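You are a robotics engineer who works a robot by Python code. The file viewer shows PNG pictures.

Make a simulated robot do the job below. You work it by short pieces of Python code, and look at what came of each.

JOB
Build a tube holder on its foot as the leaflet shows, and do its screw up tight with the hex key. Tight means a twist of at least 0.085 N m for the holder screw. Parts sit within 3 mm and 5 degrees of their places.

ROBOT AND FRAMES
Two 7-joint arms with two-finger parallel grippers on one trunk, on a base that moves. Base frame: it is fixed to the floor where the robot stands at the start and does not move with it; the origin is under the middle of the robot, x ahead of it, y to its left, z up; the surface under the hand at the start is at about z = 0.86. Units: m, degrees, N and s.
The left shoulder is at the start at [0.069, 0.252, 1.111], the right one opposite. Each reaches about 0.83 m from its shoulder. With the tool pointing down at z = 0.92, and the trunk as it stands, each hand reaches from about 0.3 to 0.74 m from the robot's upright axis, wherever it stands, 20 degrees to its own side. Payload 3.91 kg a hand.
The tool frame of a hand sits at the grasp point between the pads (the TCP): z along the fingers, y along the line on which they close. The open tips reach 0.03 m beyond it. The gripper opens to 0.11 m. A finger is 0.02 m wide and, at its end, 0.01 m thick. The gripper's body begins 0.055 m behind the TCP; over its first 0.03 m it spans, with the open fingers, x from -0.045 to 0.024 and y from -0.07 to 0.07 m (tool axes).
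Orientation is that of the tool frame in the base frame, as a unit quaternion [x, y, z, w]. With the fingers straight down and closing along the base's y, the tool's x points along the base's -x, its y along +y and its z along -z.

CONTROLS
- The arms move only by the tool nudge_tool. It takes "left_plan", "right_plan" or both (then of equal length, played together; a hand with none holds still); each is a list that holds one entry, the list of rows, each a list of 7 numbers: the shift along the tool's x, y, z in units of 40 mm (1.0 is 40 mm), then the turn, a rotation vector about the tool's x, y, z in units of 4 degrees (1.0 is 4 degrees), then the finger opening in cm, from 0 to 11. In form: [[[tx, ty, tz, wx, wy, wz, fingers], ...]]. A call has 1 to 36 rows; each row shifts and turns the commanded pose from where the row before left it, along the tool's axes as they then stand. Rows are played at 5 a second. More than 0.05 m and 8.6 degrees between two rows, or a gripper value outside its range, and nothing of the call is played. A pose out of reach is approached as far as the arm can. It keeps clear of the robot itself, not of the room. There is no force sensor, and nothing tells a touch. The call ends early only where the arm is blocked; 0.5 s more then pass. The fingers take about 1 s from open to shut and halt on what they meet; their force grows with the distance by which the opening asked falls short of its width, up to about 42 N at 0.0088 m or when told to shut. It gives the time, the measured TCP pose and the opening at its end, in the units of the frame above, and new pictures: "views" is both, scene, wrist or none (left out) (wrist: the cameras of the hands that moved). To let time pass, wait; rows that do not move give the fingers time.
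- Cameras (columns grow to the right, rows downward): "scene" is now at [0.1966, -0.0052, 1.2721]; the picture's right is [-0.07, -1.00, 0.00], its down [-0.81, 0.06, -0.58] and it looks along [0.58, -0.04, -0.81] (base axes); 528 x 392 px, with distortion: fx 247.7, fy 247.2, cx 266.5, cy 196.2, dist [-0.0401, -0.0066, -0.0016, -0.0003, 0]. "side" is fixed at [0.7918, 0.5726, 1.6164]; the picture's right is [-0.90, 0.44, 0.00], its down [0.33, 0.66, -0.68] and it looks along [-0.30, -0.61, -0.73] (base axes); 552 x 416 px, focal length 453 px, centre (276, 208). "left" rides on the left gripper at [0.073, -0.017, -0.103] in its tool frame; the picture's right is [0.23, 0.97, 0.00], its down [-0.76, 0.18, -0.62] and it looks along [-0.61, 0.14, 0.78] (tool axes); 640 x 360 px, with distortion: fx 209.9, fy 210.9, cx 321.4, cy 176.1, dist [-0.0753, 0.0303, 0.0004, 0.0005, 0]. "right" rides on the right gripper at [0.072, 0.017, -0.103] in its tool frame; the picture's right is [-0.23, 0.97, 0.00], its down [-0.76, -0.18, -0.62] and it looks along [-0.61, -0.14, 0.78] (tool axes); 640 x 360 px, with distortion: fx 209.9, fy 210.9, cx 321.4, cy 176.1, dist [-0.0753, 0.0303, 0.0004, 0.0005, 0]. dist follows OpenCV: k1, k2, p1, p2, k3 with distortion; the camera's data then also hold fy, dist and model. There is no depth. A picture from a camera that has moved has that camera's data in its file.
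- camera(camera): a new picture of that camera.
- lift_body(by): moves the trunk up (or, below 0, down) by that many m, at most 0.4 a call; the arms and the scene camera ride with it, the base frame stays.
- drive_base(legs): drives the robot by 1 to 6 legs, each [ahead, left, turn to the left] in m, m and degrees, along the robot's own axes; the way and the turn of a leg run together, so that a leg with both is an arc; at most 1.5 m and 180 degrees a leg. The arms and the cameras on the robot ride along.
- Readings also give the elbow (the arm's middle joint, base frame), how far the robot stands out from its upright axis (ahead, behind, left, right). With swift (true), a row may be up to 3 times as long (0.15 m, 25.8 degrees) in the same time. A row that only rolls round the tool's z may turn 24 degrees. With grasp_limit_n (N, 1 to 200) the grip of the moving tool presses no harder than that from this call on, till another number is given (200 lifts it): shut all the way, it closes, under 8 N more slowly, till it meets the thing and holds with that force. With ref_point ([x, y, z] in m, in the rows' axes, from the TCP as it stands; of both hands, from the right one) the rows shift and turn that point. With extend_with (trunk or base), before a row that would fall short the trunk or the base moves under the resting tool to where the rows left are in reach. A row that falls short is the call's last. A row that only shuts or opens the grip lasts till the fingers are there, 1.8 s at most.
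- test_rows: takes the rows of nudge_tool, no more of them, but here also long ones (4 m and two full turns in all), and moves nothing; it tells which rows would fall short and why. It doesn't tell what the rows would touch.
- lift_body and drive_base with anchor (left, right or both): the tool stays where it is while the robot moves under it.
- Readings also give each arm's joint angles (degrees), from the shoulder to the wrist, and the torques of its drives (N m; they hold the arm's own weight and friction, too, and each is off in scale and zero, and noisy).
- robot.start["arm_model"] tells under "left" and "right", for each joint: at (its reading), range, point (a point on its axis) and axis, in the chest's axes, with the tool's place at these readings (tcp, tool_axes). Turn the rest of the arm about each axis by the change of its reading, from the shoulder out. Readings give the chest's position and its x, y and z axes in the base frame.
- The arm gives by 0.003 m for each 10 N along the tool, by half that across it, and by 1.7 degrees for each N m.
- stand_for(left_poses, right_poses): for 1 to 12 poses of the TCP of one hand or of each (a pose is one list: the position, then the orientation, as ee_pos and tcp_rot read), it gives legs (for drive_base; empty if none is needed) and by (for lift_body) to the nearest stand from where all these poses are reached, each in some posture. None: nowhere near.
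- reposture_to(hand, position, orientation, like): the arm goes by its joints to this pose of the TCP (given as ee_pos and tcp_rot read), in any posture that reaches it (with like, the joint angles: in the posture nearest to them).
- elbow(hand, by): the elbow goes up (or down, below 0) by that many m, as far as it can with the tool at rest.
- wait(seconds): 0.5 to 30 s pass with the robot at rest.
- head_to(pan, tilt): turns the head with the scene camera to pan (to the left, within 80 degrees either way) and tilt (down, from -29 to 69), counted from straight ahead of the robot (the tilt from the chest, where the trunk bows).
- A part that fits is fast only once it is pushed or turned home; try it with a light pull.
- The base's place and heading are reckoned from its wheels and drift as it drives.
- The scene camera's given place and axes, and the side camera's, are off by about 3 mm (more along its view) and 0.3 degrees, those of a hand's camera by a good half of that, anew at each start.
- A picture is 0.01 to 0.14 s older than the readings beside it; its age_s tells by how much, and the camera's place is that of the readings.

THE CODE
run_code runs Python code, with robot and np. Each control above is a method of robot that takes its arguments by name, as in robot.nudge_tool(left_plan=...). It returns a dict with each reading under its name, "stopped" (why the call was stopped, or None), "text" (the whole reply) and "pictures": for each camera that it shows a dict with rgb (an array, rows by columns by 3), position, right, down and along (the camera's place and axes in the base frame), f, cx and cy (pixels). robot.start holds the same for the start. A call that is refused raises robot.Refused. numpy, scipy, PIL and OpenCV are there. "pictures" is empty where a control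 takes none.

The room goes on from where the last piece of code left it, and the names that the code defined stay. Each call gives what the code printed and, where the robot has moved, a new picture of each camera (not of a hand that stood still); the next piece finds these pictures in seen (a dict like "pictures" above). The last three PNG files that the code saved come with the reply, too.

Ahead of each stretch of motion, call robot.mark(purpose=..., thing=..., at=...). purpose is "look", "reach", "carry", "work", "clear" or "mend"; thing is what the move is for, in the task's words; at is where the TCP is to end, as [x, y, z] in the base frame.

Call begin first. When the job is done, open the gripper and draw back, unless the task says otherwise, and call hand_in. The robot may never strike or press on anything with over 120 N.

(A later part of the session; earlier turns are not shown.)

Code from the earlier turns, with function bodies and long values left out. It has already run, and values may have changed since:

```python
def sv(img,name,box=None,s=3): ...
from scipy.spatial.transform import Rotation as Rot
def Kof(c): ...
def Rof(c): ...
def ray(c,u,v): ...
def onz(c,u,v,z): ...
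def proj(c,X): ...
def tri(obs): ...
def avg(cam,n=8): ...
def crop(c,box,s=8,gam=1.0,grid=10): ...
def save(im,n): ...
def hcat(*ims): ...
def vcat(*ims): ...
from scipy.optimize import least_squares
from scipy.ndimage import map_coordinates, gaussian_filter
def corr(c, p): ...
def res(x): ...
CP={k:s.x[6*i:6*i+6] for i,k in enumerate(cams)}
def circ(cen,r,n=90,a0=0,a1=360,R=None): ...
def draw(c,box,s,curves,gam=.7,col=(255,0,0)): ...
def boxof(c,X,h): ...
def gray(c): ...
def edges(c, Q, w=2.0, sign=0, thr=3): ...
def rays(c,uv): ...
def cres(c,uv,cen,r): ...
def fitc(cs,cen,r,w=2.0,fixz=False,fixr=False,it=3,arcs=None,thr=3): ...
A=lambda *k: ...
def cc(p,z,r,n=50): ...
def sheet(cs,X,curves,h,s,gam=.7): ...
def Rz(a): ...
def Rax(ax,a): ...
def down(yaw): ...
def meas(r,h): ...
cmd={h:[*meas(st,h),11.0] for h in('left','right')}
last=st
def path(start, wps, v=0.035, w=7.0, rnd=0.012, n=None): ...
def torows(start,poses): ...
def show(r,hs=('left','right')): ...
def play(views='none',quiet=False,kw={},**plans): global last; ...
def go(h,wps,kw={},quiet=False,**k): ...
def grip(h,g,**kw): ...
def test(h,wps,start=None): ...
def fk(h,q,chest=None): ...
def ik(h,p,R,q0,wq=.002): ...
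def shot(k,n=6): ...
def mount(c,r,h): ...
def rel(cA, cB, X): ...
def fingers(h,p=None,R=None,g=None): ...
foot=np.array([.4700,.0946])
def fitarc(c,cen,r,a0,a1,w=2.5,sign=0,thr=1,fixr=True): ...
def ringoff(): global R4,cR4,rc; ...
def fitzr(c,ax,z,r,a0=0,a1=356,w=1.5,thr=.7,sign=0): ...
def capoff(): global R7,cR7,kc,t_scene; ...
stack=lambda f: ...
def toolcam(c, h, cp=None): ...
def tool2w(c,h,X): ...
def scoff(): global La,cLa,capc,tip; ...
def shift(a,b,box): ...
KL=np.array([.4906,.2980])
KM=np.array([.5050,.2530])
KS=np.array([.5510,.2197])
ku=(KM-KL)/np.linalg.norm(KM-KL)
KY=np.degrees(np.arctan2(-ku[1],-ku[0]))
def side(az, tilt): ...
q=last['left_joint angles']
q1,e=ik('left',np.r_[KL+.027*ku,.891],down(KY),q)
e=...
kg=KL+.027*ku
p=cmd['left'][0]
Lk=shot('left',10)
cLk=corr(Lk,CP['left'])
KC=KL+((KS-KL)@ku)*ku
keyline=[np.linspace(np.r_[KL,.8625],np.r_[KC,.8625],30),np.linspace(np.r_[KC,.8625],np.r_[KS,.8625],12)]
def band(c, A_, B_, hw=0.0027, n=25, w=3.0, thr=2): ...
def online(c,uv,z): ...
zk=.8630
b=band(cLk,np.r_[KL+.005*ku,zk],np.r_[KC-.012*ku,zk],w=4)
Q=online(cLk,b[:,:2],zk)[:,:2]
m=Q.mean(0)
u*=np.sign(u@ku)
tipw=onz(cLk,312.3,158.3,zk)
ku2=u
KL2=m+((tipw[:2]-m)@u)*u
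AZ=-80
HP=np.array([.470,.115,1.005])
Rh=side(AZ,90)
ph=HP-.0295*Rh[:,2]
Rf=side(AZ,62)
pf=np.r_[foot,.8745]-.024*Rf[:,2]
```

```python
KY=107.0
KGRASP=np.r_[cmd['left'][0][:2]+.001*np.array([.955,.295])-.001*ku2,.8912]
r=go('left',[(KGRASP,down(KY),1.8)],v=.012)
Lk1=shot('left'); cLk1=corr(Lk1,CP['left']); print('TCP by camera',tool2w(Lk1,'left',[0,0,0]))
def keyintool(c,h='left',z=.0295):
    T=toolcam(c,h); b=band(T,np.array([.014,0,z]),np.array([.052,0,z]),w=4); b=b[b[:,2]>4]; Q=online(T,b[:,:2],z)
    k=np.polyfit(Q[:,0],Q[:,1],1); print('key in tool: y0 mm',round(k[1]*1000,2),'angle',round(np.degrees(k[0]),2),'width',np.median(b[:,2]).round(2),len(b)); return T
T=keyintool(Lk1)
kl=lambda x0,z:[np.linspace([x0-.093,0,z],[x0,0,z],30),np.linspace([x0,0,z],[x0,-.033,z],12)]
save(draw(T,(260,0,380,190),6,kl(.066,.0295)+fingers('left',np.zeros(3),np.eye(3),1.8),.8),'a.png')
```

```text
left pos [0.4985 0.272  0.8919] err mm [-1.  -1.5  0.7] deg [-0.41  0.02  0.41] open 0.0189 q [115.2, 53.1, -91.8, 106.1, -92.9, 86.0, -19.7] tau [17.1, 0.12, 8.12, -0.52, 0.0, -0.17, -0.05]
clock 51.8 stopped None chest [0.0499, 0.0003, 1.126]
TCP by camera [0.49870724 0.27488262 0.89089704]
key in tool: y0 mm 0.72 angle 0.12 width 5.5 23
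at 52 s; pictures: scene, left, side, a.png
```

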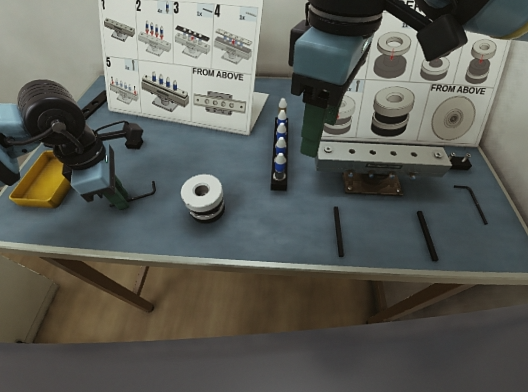

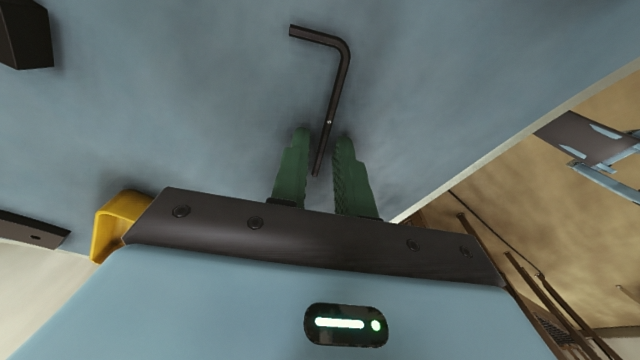

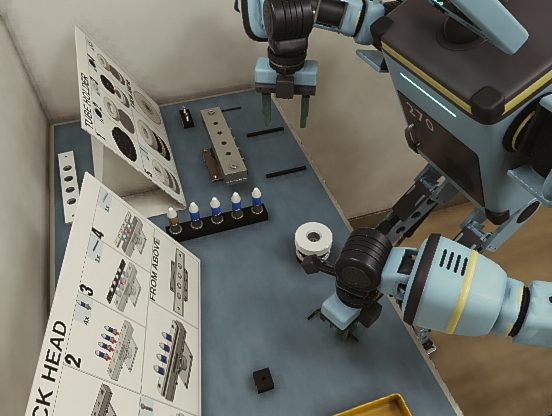

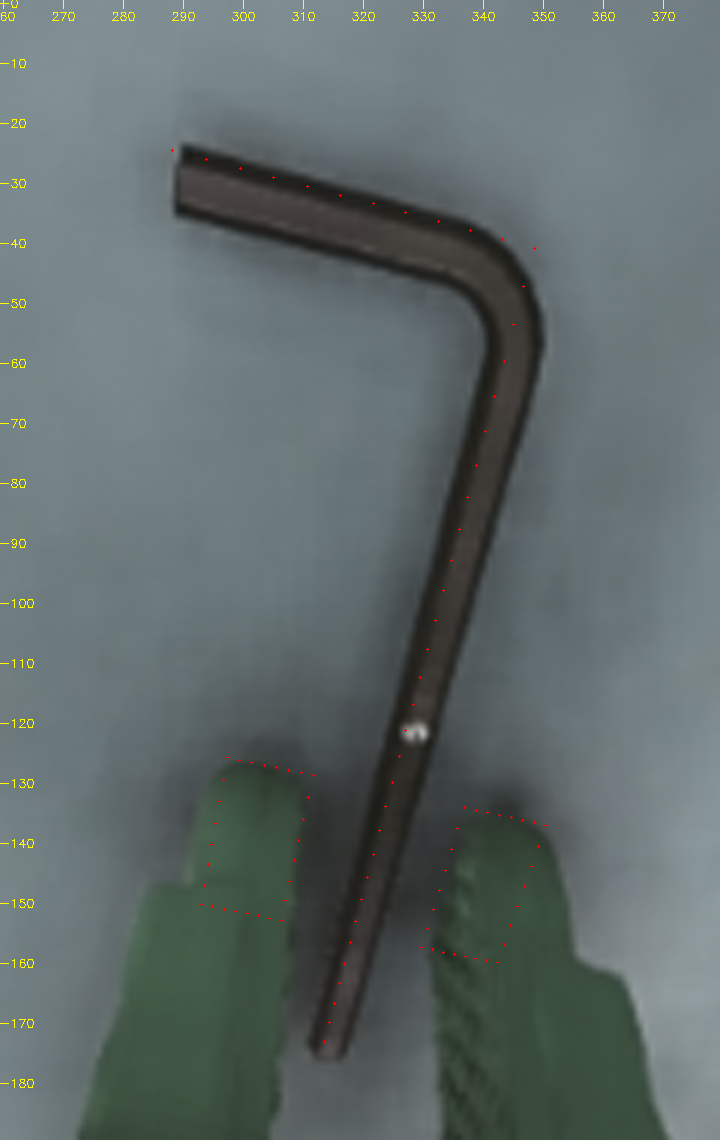

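```python
r=grip('left',0,grasp_limit_n=30)
Lk2=shot('left'); T2=keyintool(Lk2)
robot.mark(purpose='carry',thing='hex key to the right hand',at=list(ph))
r=go('left',[(KGRASP+[0,0,.03],down(KY),0)],v=.02)
Lk3=shot('left'); T3=keyintool(Lk3)
save(hcat(*[draw(T,(270,0,370,190),6,kl(.064,.0295),.8) for T in(T2,T3)]),'a.png')
```

```text
left pos [0.4985 0.272  0.892 ] err mm [-1.  -1.5  0.8] deg [-0.32 -0.05  0.41] open 0.0046 q [115.2, 53.1, -91.8, 106.1, -92.9, 86.0, -19.7] tau [16.86, -0.25, 8.44, -0.53, 0.09, -0.13, -0.04]
clock 52.8 stopped None chest [0.0499, 0.0003, 1.126]
key in tool: y0 mm 0.08 angle 0.41 width 5.5 24
left pos [0.4985 0.2725 0.9224] err mm [-1.  -1.   1.2] deg [-0.41  0.02  0.41] open 0.0046 q [120.4, 53.4, -92.3, 106.6, -89.1, 88.5, -19.5] tau [17.53, -1.47, 8.43, -1.25, 0.08, 0.04, -0.14]
clock 54.0 stopped None chest [0.051, -0.0009, 1.1224]
key in tool: y0 mm 0.04 angle 0.39 width 5.43 25
at 54 s; pictures: scene, left, side, a.png
```

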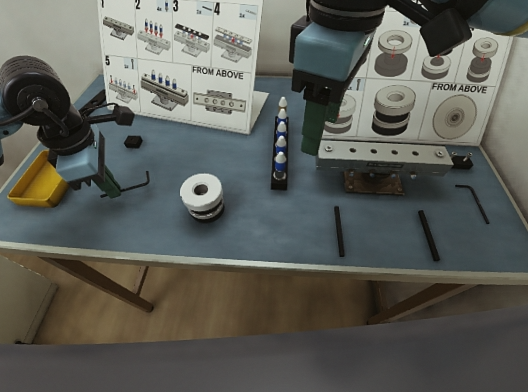

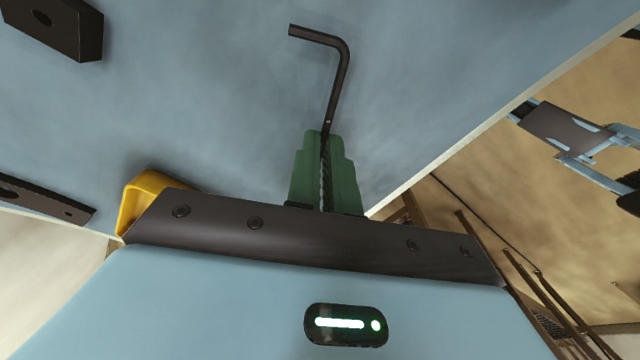

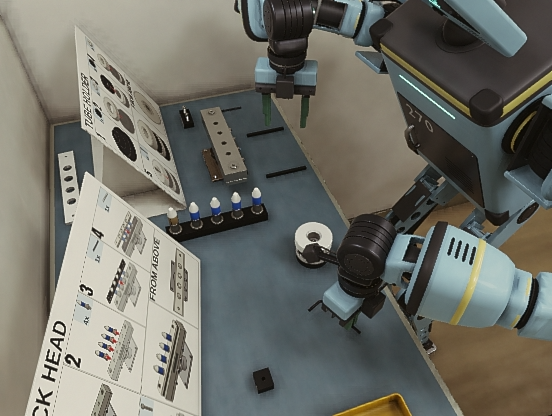

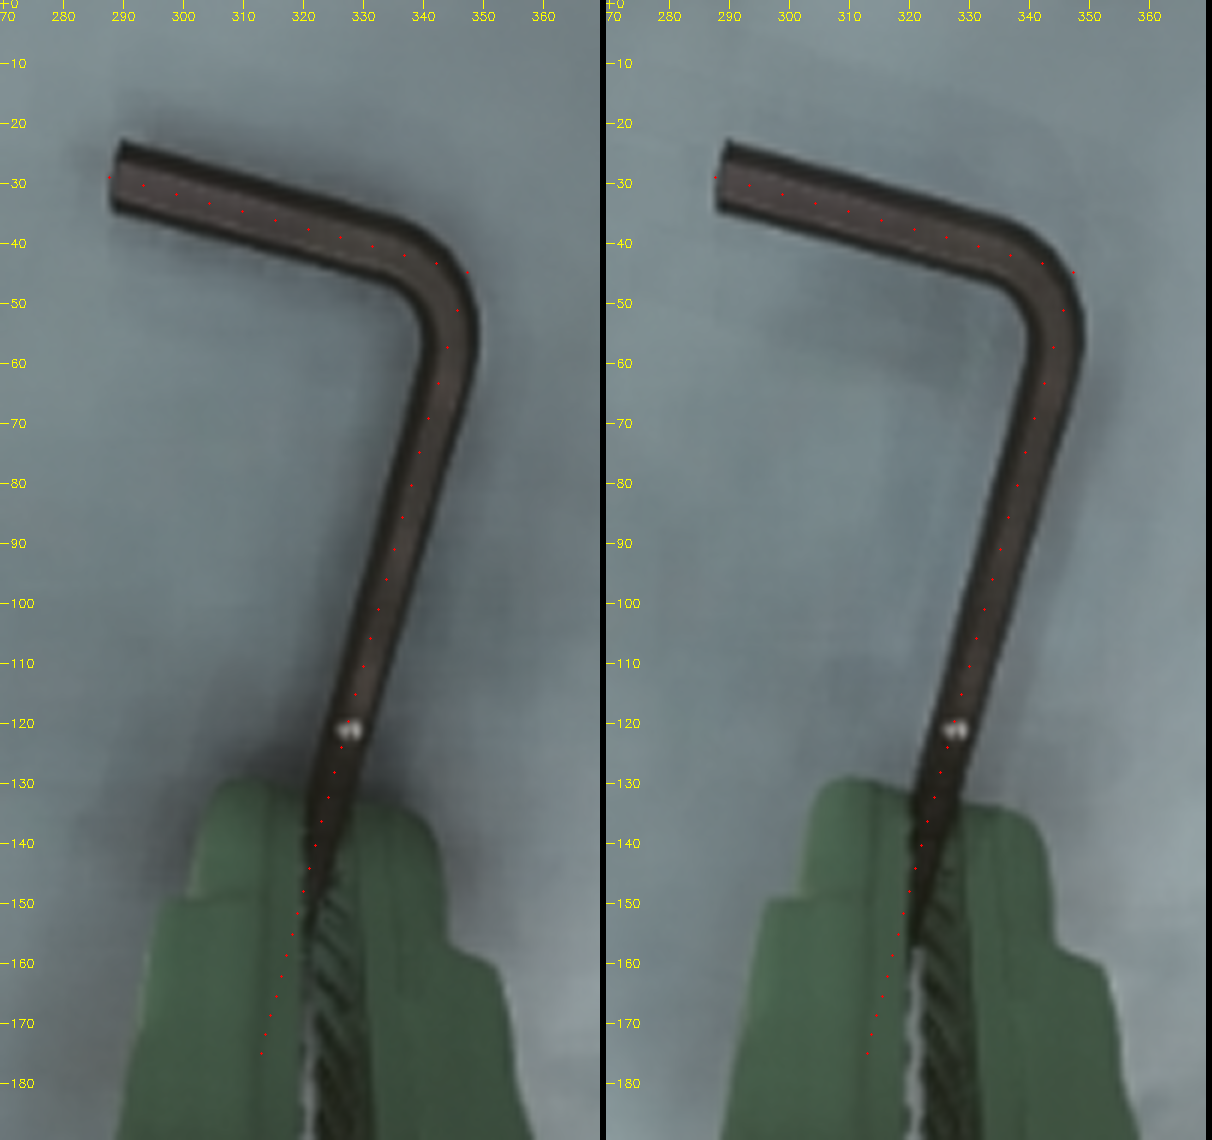

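```python
YH=AZ-90
n=31
pl=path(cmd['left'],[(np.r_[KGRASP[:2]+[-.004,-.02],.965],Rax(side(AZ,90)[:,1],0)@side(-76,25),0),(ph,Rh,0)],n=n,v=.01,w=5)
pr=path(cmd['right'],[([.452,-.02,1.115],down(-18),4.5),([.463,.06,1.125],down(-94),3.5),([*HP[:2],1.118],down(YH),2.6)],n=n,v=.03,w=8)
rl,rr_=np.array(torows(cmd['left'],pl)),np.array(torows(cmd['right'],pr))
print([ (np.linalg.norm(x[:,:3],axis=1).max()*40,np.linalg.norm(x[:,3:6],axis=1).max()*4) for x in(rl,rr_)])
t=robot.test_rows(left_plan=[rl.tolist()],right_plan=[rr_.tolist()]); print(t['text'])
if t['every row is in reach']:
    r=play(left=pl,right=pr); print(r['left_elbow'],r['right_elbow'])
    Lh=shot('left',8); Rh1=shot('right',8); t_scene=corr(shot('scene',8),CP['scene']); t_side=corr(shot('side',8),CP['side'])
    T=keyintool(Lh)
    kw_=[np.array([tool2w(Lh,'left',x) for x in q]) for q in kl(.0643,.0295)]
    save(hcat(draw(corr(Rh1,CP['right']),(270,70,380,200),7,kw_,.8),draw(T,(260,0,380,160),6,kl(.0643,.0295),.8)),'a.png')
    save(sheet([t_scene,t_side],np.r_[HP[:2],1.05],kw_,50,7,.8),'b.png')
```

```text
[(np.float64(5.892332231026187), np.float64(3.0716383714645845)), (np.float64(8.303013006709577), np.float64(7.755106153965789))]
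every row is in reach
at 54 s; pictures: scene, side
```

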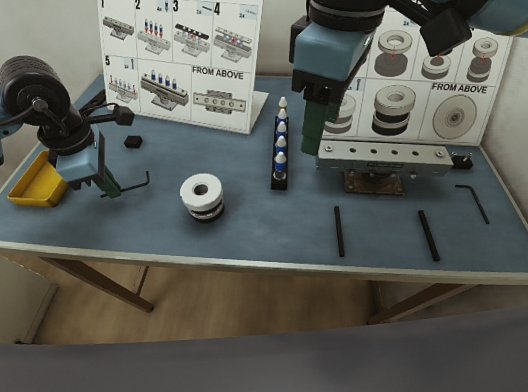

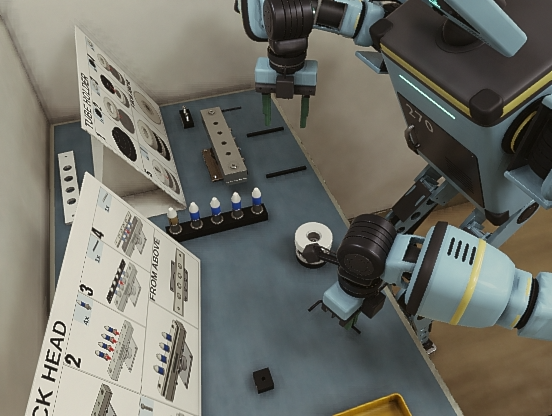

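```python
r=play(left=pl,right=pr); print(r['left_elbow'],r['right_elbow'])
Lh=shot('left',8); Rh1=shot('right',8); t_scene=corr(shot('scene',8),CP['scene']); t_side=corr(shot('side',8),CP['side'])
kw_=[np.array([tool2w(Lh,'left',x) for x in q]) for q in kl(.0643,.0295)]
T=toolcam(Lh,'left')
save(hcat(draw(corr(Rh1,CP['right']),(270,70,380,200),7,kw_,.8),draw(T,(260,0,380,160),6,kl(.0643,.0295),.8)),'a.png')
save(sheet([t_scene,t_side],np.r_[HP[:2],1.05],kw_,50,7,.8),'b.png')
```

```text
left pos [0.4638 0.1428 1.0062] err mm [-1.1 -1.3  1.2] deg [-0.39 -0.09  0.04] open 0.0046 q [75.3, 63.6, -57.4, 116.9, -21.0, 32.2, -87.8] tau [12.72, 5.93, 8.14, 2.02, 0.64, -0.14, -0.09]
right pos [0.47   0.1155 1.1169] err mm [ 0.   0.5 -1.1] deg [-0.11 -0.01 -0.36] open 0.0261 q [151.4, -10.2, -100.6, 62.4, -54.1, 91.5, 60.4] tau [18.85, 6.0, 5.09, -7.42, -0.01, -0.07, 0.1]
clock 61.0 stopped None chest [0.0511, -0.0003, 1.1231]
[0.2009, 0.5392, 1.0059] [0.3437, -0.1618, 1.2839]
at 61 s; pictures: scene, right, left, side, a.png, b.png
```

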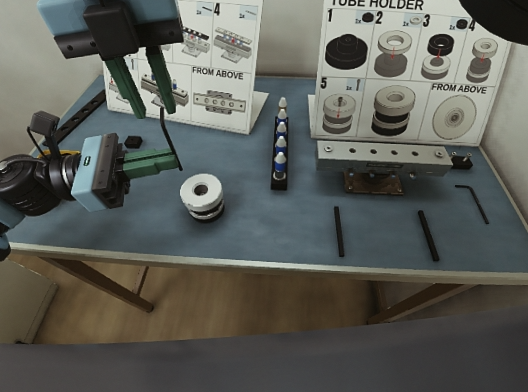

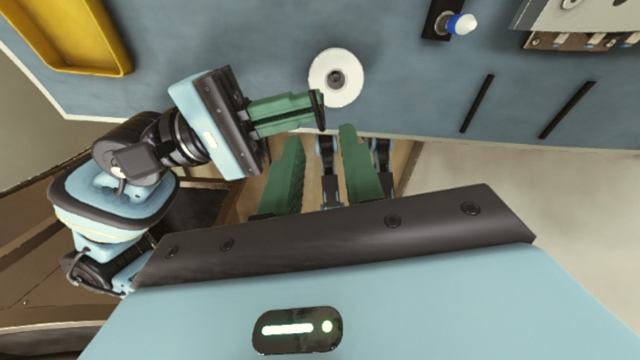

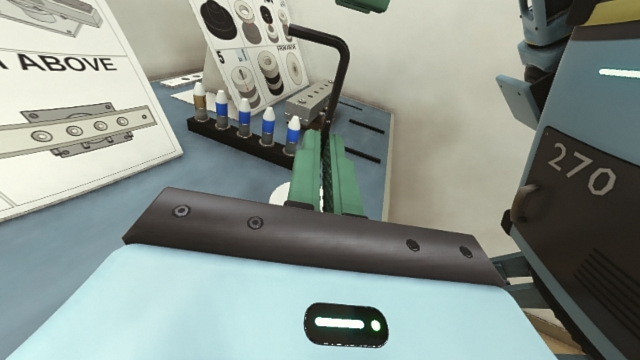

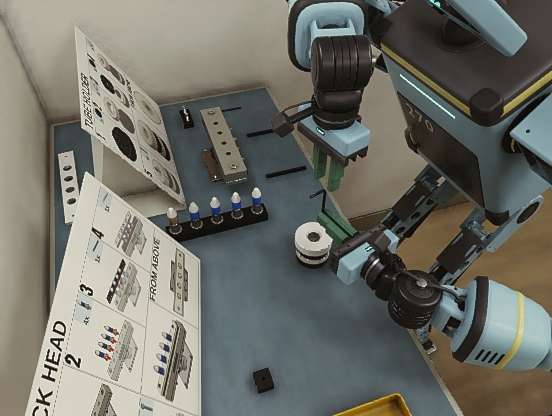

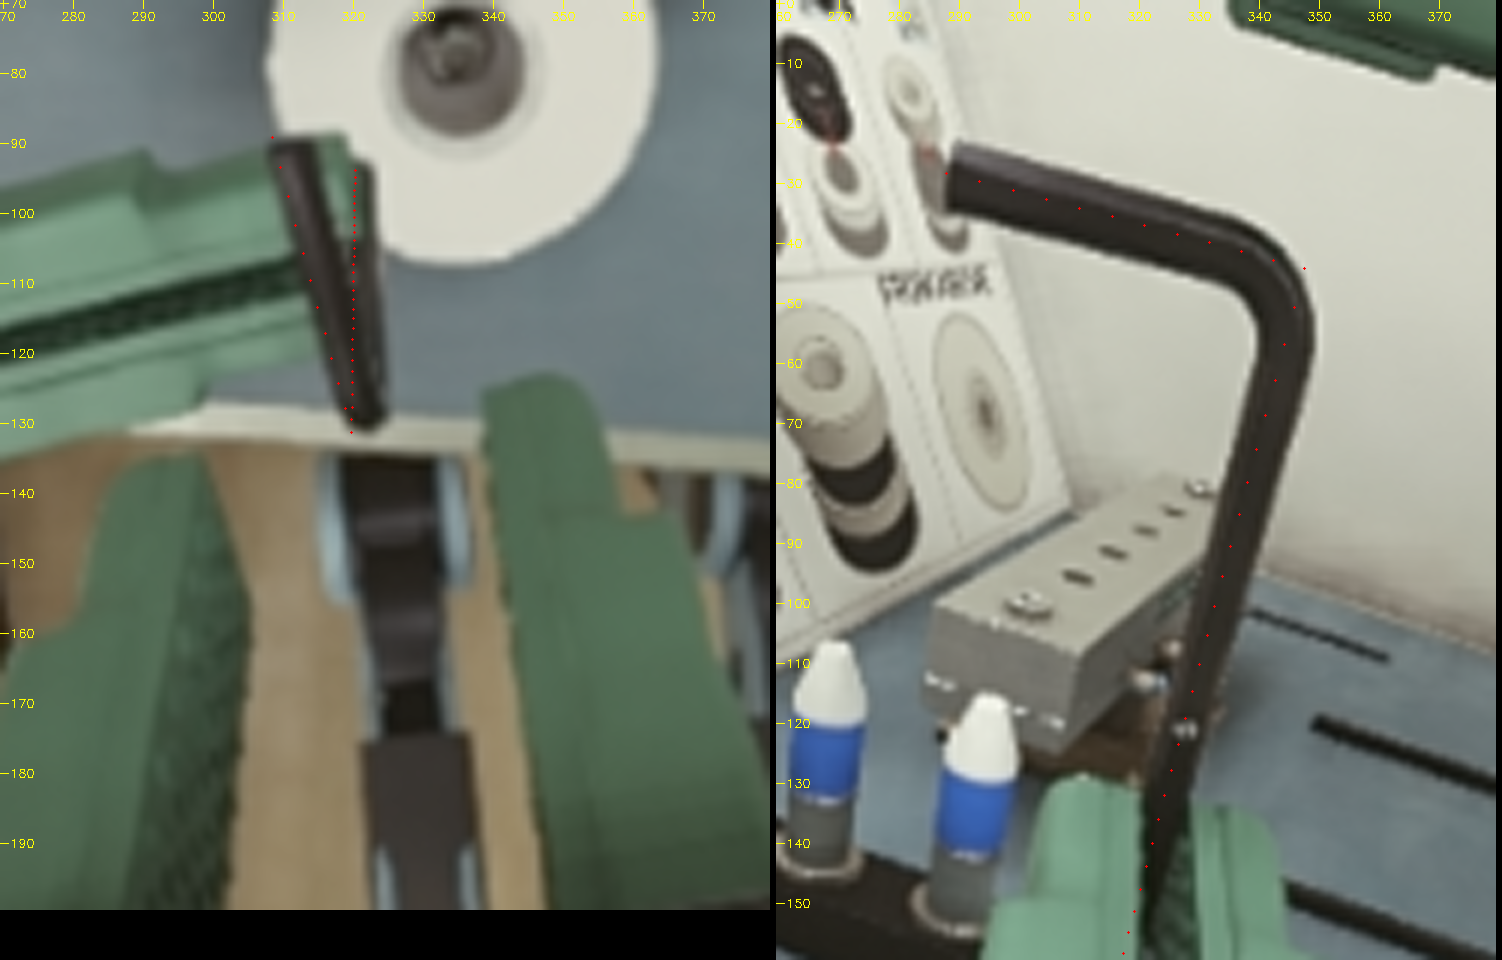

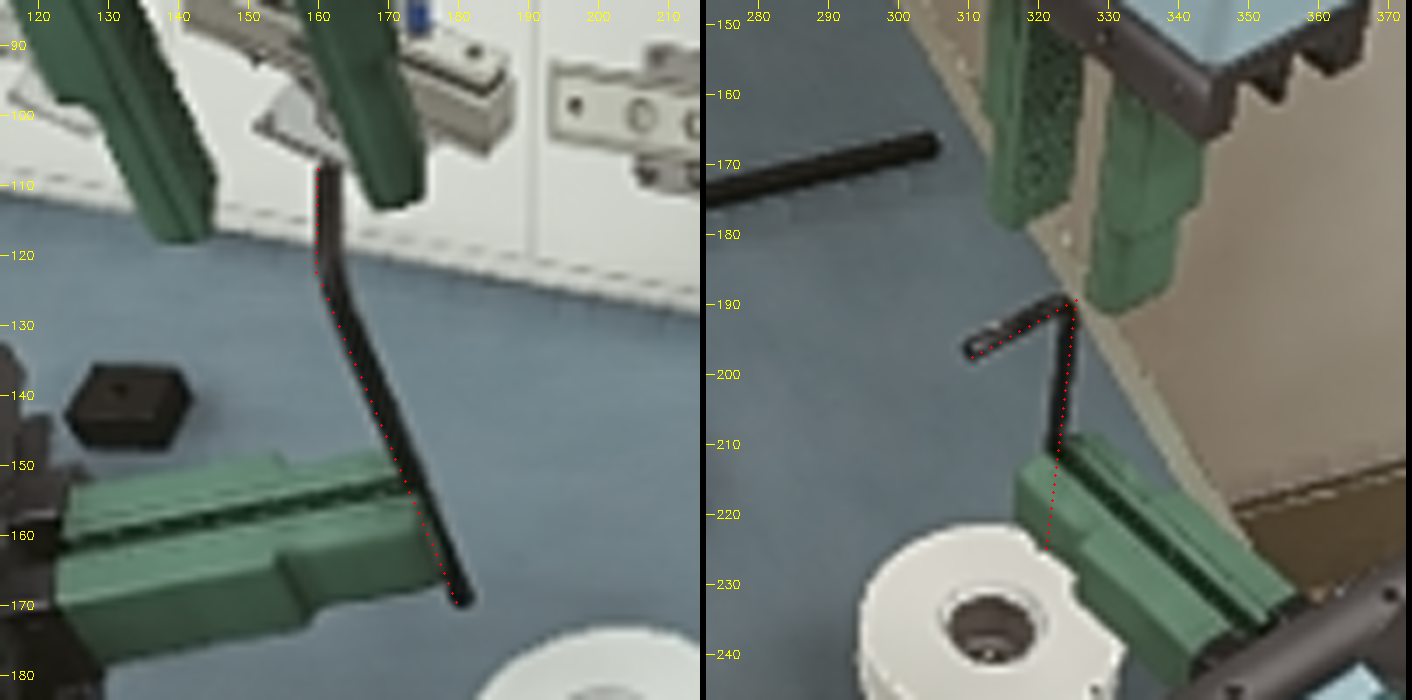

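```python
def keypts(x):
    # x: corner (mm), rotation vector (deg) on top of the nominal frame (x: short arm, z: toward the tip)
    R=Rot.from_rotvec(np.radians(x[3:6])).as_matrix()@down(YH); return x[:3]/1000,R
def lres(c,uv,A_,d):
    r=rays(c,uv); n=np.cross(r,d); n/=np.linalg.norm(n,axis=1)[:,None]; return n@(A_-c['position'])*1000
views={'left':corr(Lh,CP['left']),'right':corr(Rh1,CP['right']),'scene':t_scene,'side':t_side}
x=np.r_[kw_[1][0]*1000+[.3,-1.5,0],0,0,0]
C,R=keypts(x)
rng={'left':[(.012,.05)],'right':[(.035,.05),(.08,.09)],'scene':[(.012,.05),(.08,.09)],'side':[(.012,.045)]}
obs=[]
for k,c in views.items():
    for a,b_ in rng[k]:
        b=band(c,C+a*R[:,2],C+b_*R[:,2],n=14,w=2); print(k,'long',len(b),b[:,2].round(1)); b=b[(b[:,2]>4.2)&(b[:,2]<7.5)]
        if len(b): obs.append((k,2,b[:,:2]))
    b=band(c,C+.014*R[:,0],C+.03*R[:,0],n=10,w=2); print(k,'short',len(b),b[:,2].round(1)); b=b[(b[:,2]>4.2)&(b[:,2]<7.5)]
    if len(b): obs.append((k,0,b[:,:2]))
ks=list(views)
def f(y):
    C,R=keypts(y[:6]); out=[y[6:]/.9]
    for k,j,uv in obs: out.append(lres(views[k],uv,C-y[6+3*ks.index(k):9+3*ks.index(k)]/1000,R[:,j])/(.15 if k in cmd else .35))
    return np.concatenate(out)
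s=least_squares(f,np.r_[x,np.zeros(12)],loss='soft_l1'); print(s.x[:6].round(2),s.x[6:].reshape(4,3).round(2),np.std(s.fun))
KCw,KRw=keypts(s.x[:6])
pR=tool2w(Rh1,'right',[0,0,0])+s.x[9:12]/1000; print('right TCP',pR,meas(last,'right')[0],cmd['right'][0])
Rm=meas(last,'right')[1]; print('corner in right tool',Rm.T@(KCw-pR)*1000,'turn',np.degrees(Rot.from_matrix(Rm.T@KRw).as_rotvec()))
```

```text
left long 14 [5.5 5.3 5.3 5.5 5.4 5.3 7.1 5.4 5.4 5.  5.4 5.  5.2 5. ]
left short 10 [6.2 6.2 6.2 6.2 6.3 6.3 6.2 6.2 6.2 6.2]
right long 14 [6.1 6.2 6.3 6.4 6.4 6.4 6.4 6.5 6.5 6.5 6.6 6.8 6.9 7.1]
right long 14 [4.4 4.5 4.6 4.7 4.8 4.9 5.  5.  5.  5.1 5.1 5.1 5.1 5.1]
right short 10 [5.9 4.7 4.7 5.  4.9 4.8 4.8 4.9 4.9 5.1]
scene long 14 [5.  5.1 5.1 5.3 5.4 5.2 5.3 5.5 5.5 5.4 5.4 5.2 5.2 5.2]
scene long 14 [3.3 3.4 3.5 4.1 4.2 4.7 4.8 4.9 5.  5.1 5.2 5.4 5.5 5.5]
scene short 10 [5.4 5.4 5.4 5.4 5.4 5.4 5.4 5.3 5.3 5.3]
side long 14 [4.9 4.9 5.  5.1 5.  5.  4.8 4.6 4.8 4.9 5.1 5.1 5.1 4.9]
side short 10 [5.3 5.3 5.2 4.9 4.6 4.9 5.  5.7 6.  5.8]
[ 4.69600e+02  1.14470e+02  1.07036e+03 -6.90000e-01 -1.10000e-01
 -2.30000e-01] [[ 0.26 -0.06 -0.31]
 [-4.11 -0.79  0.09]
 [ 0.4   0.35  0.89]
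 [ 0.28  0.35 -0.5 ]] 1.5102295817346056
right TCP [0.46753972 0.11308394 1.11883056] [0.47   0.1155 1.1169] [0.47  0.115 1.118]
corner in right tool [ 2.26862249 -1.11932984 48.46426028] turn [-0.57948092 -0.00319613 -0.1260667 ]
at 61 s; pictures: none, as the robot has not moved
```

```python
robot.mark(purpose='reach',thing='hex key in the left hand',at=[.4697,.1142,1.069])
wp=[([.4697,.1141,1.069],down(YH+.2),1.8)]
test('right',wp)
r=go('right',wp,v=.018)
Lh2=shot('left',10); Rh2=shot('right',10); t_scene=corr(shot('scene',8),CP['scene'])
TL=toolcam(Lh2,'left'); TR=toolcam(Rh2,'right')
rk=lambda z0=0:[np.linspace([0,0,z0],[0,0,z0+.093],30),np.linspace([0,0,z0],[.033,0,z0],12)]
save(hcat(draw(TR,(285,95,360,190),10,rk()+fingers('right',np.zeros(3),np.eye(3),1.8),.8),draw(TL,(280,0,390,150),7,kl(.0643,.031),.8)),'a.png')
```

```text
every row is in reach
right pos [0.4697 0.1155 1.0693] err mm [0.  1.4 0.3] deg [-0.12  0.1  -0.33] open 0.0183 q [147.8, -9.0, -102.9, 68.5, -56.9, 85.8, 62.9] tau [19.71, 5.45, 5.29, -7.02, 0.05, -0.02, 0.05]
clock 62.7 stopped None chest [0.0511, -0.0001, 1.1231]
at 63 s; pictures: scene, right, left, side, a.png
```

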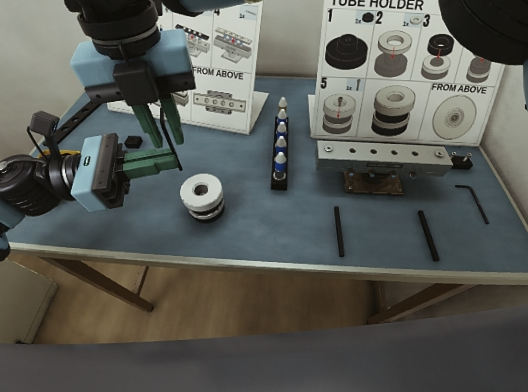

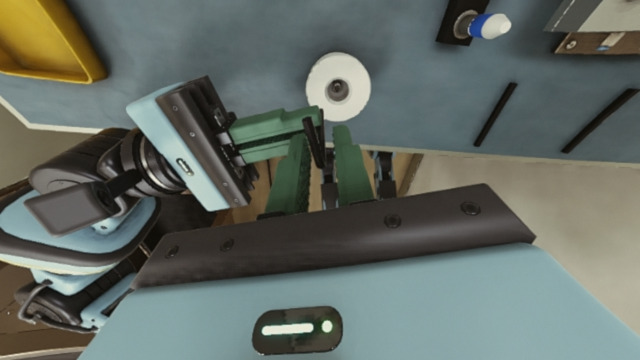

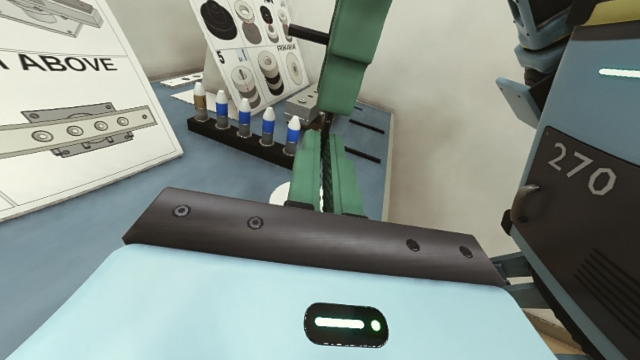

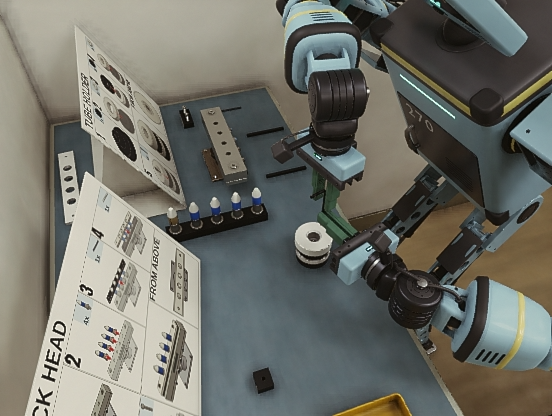

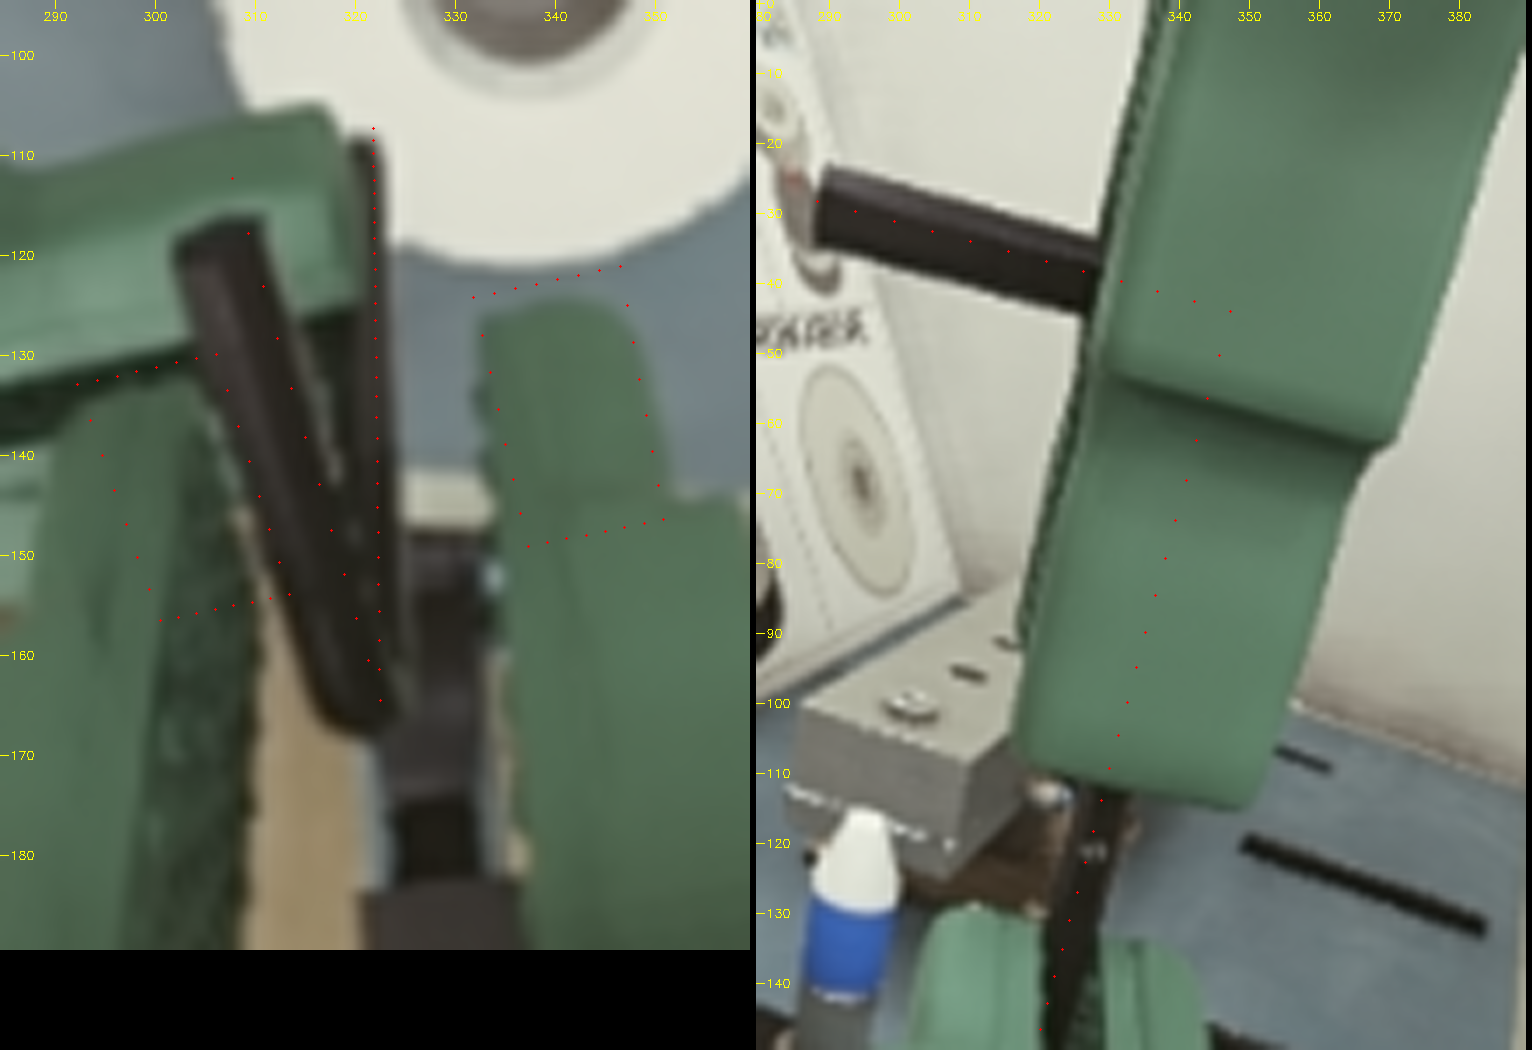

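```python
def edgeline(c,A_,B_,w=3,n=14,chan=None,sign=0):
    d=dict(c); 
    if chan is not None: d['g']=chan(np.array(c['rgb'],float))
    E=edges(d,np.linspace(A_,B_,n),w,sign,1.); return E
green=lambda I:I[...,1]-(I[...,0]+I[...,2])/2
def fingercentre(TL,g):
    zo=.031-g/2-.007
    El=edgeline(TL,[.0365,-.01,zo+.003],[.0405,-.01,zo+.003],n=8); Er=edgeline(TL,[.037,.01,zo],[.049,.01,zo])
    a=online(TL,El,zo+.003); b=online(TL,Er,zo); print('left edge',(a[:,1]*1000).round(2),'\nright edge',(b[:,1]*1000).round(2))
    Eu=edgeline(TL,[.060,.01,zo-.006],[.073,.01,zo-.006]); u=online(TL,Eu,zo-.006); print('right upper',(u[:,1]*1000).round(2))
    Ef=edgeline(TL,[.046,-.01,.031+g/2],[.074,-.01,.031+g/2]); f=online(TL,Ef,.031+g/2); print('far pad left',(f[:,1]*1000).round(2),(f[:,0]*1000).round(0))
    print('centre',(np.median(a[:,1])+np.median(b[:,1]))/2*1000)
fingercentre(TL,.0183)
T=toolcam(Lh,'left'); b=band(T,np.array([.014,0,.031]),np.array([.052,0,.031]),w=2); Q=online(T,b[:,:2],.031); print('key y',(Q[:,1]*1000).round(2))
T=toolcam(Lk3,'left'); b=band(T,np.array([.014,0,.031]),np.array([.052,0,.031]),w=2); Q=online(T,b[:,:2],.031); print('key y',(Q[:,1]*1000).round(2))
pl_,Rl_=meas(last,'left'); pr_,Rr_=meas(last,'right'); print(Rl_.T@(pr_-pl_)*1000,Rl_.T@Rr_)
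save(hcat(crop(TL,(305,55,375,135),12,.8),crop(Rh2,(315,65,360,110),20,.8)),'a.png')
```

```text
left edge [-10.65 -10.7  -10.78 -10.88 -11.31] 
right edge [10.63 10.68 10.71 10.66 10.58 10.64 10.77 10.72 10.81 10.74 10.76 10.68
 10.69 10.53]
right upper [ 9.56 10.53 10.62 10.7  10.72 10.7  10.7  10.72 10.71 10.68 10.63 10.67
 10.69 10.66]
far pad left [-11.02 -10.99 -10.9  -10.7  -10.6  -10.62 -10.98 -10.01 -10.07 -10.04
 -11.31 -11.29 -11.27 -11.24] [46. 48. 50. 52. 55. 57. 59. 61. 63. 65. 67. 70. 72. 74.]
centre -0.04376680854497033
key y [ 0.38  0.39  0.4   0.37  0.32 -0.11  0.74  0.28  0.32  0.38  0.5   0.46
  0.37 -0.49  0.35  0.45  0.47  0.48  0.52  0.47  0.49  0.55  0.54  0.55
  0.57]
key y [0.3  0.3  0.4  0.38 0.4  0.44 0.4  0.43 0.4  0.42 0.45 0.47 0.46 0.48
 0.48 0.5  0.49 0.52 0.53 0.48 0.51 0.56 0.59 0.57 0.6 ]
[62.94402683 -1.13033396 28.2492802 ] [[-1.99516882e-03 -1.72100855e-04 -9.99997995e-01]
 [-9.99996028e-01  1.99116717e-03  1.99482221e-03]
 [ 1.99081987e-03  9.99998003e-01 -1.76072886e-04]]
at 63 s; pictures: a.png
```

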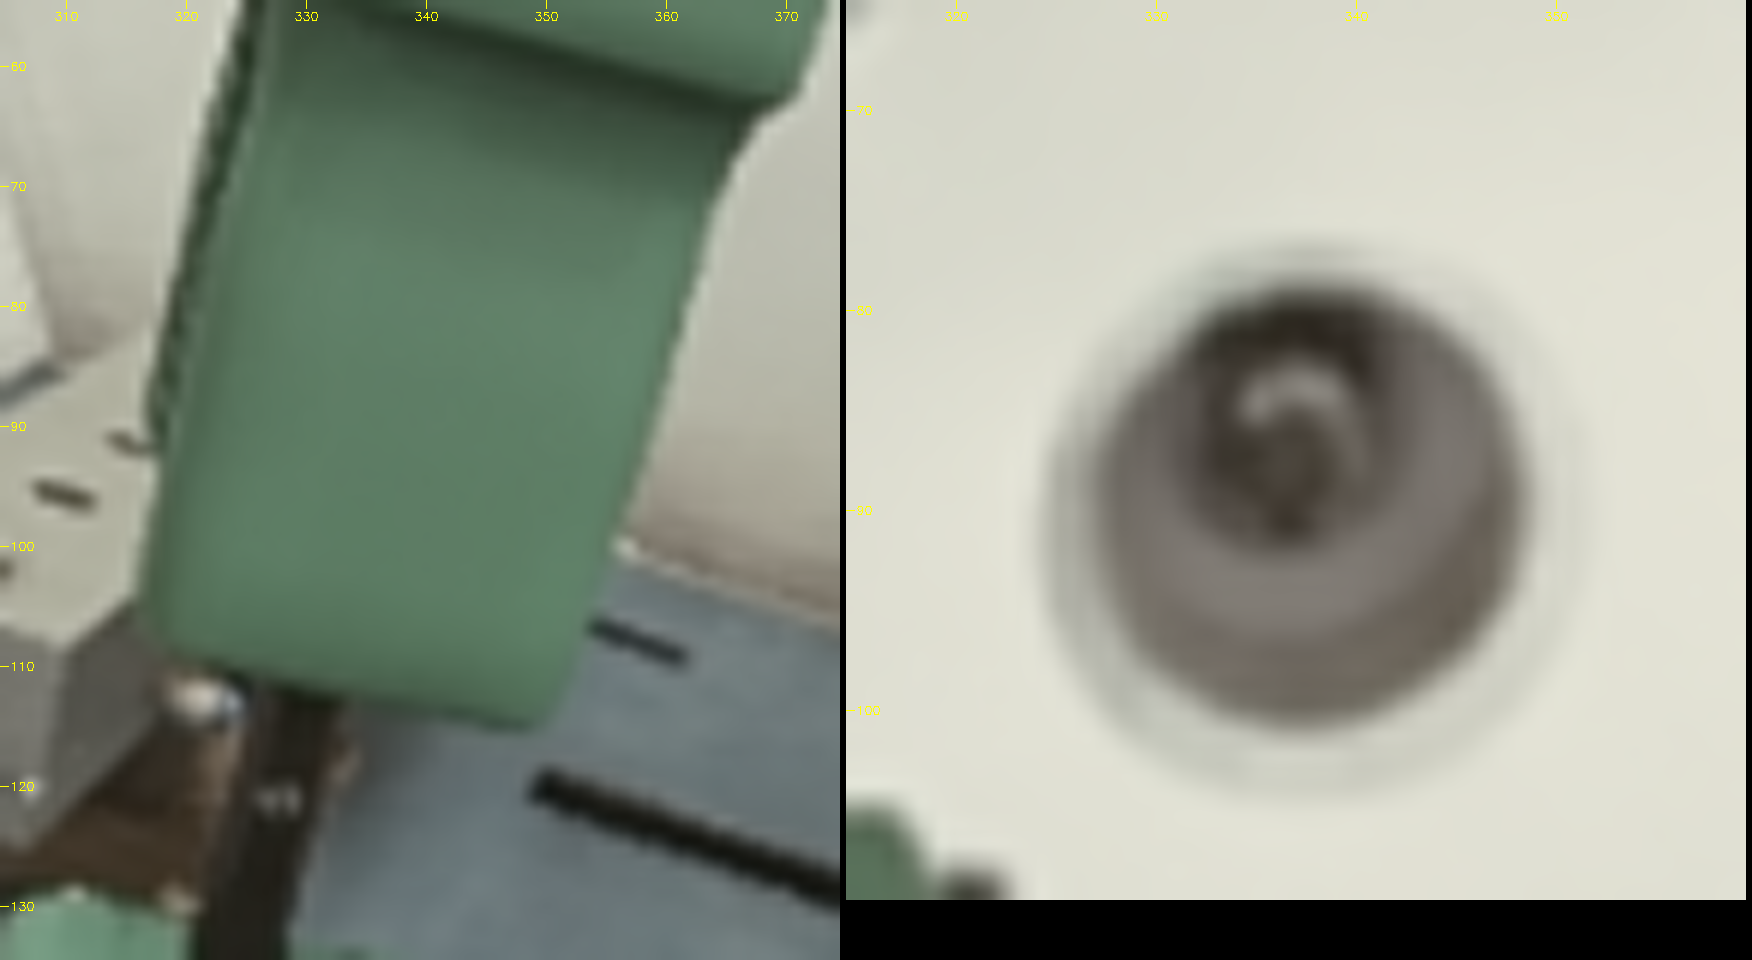

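```python
r=grip('right',0,grasp_limit_n=32)
Rh3=shot('right',6)
ok=.002<last['right_gripper_width']<.007
if ok:
    robot.mark(purpose='clear',thing='hex key, now in the right hand',at=list(ph-.04*Rh[:,2]))
    r=grip('left',2.4)
Lh3=shot('left',10); Rh4=shot('right',10); t_scene=corr(shot('scene',8),CP['scene'])
TL=toolcam(Lh3,'left'); TR=toolcam(Rh4,'right')
fingercentre(TL,last['right_gripper_width'])
b=band(TL,np.array([-.026,0,.031]),np.array([.026,0,.031]),w=2); Q=online(TL,b[:,:2],.031); print('key y',(Q[:,1]*1000).round(2),b[:,2].round(1))
save(hcat(draw(TR,(285,95,360,190),10,rk(),.8),draw(TL,(280,60,390,190),7,kl(.0643,.031),.8)),'a.png')
```

```text
right pos [0.4697 0.1156 1.0694] err mm [0.  1.5 0.4] deg [-0.12  0.1  -0.33] open 0.0043 q [147.8, -9.0, -102.9, 68.5, -56.9, 85.8, 62.9] tau [18.32, 6.21, 5.55, -6.73, -0.09, -0.1, 0.04]
clock 63.4 stopped None chest [0.0511, -0.0001, 1.1231]
left pos [0.4637 0.143  1.0062] err mm [-1.2 -1.1  1.2] deg [-0.28 -0.08  0.15] open 0.0236 q [75.3, 63.6, -57.4, 116.9, -21.0, 32.2, -87.8] tau [13.41, 5.39, 8.12, 1.34, 0.55, -0.09, -0.07]
clock 64.0 stopped None chest [0.0511, -0.0001, 1.1231]
left edge [-11.43 -11.56 -11.58 -11.61 -11.6  -11.5  -11.52 -11.58] 
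right edge [10.73 10.87 10.77 10.81 10.71 10.59 10.64 10.55 10.62 10.61 10.68 10.67
 10.68 10.55]
right upper [ 9.54 10.36 10.46 10.59 10.69 10.68 10.63 10.63 10.66 10.69 10.59 10.62
 10.54 10.51]
far pad left [-11.13 -11.15 -11.08 -10.86 -10.7  -10.71 -11.04 -11.6  -10.9  -10.89
 -11.46 -11.43 -11.44 -11.4 ] [46. 48. 50. 52. 55. 57. 59. 61. 63. 65. 67. 70. 72. 74.]
centre -0.4479068898252426
key y [-0.04 -0.05  0.    0.02  0.02  0.11  0.07  0.08  0.1   0.07  0.14  0.18
  0.2   0.25  0.32  0.48  0.29  0.37  0.36  0.39  0.29  0.22 -0.15  0.5
  0.2 ] [5.4 5.4 5.4 5.3 5.3 5.4 5.3 5.4 5.5 5.5 5.5 5.5 5.5 5.4 5.3 4.9 5.1 5.
 5.  5.  5.1 4.9 5.  4.2 5. ]
at 64 s; pictures: scene, right, left, side, a.png
```

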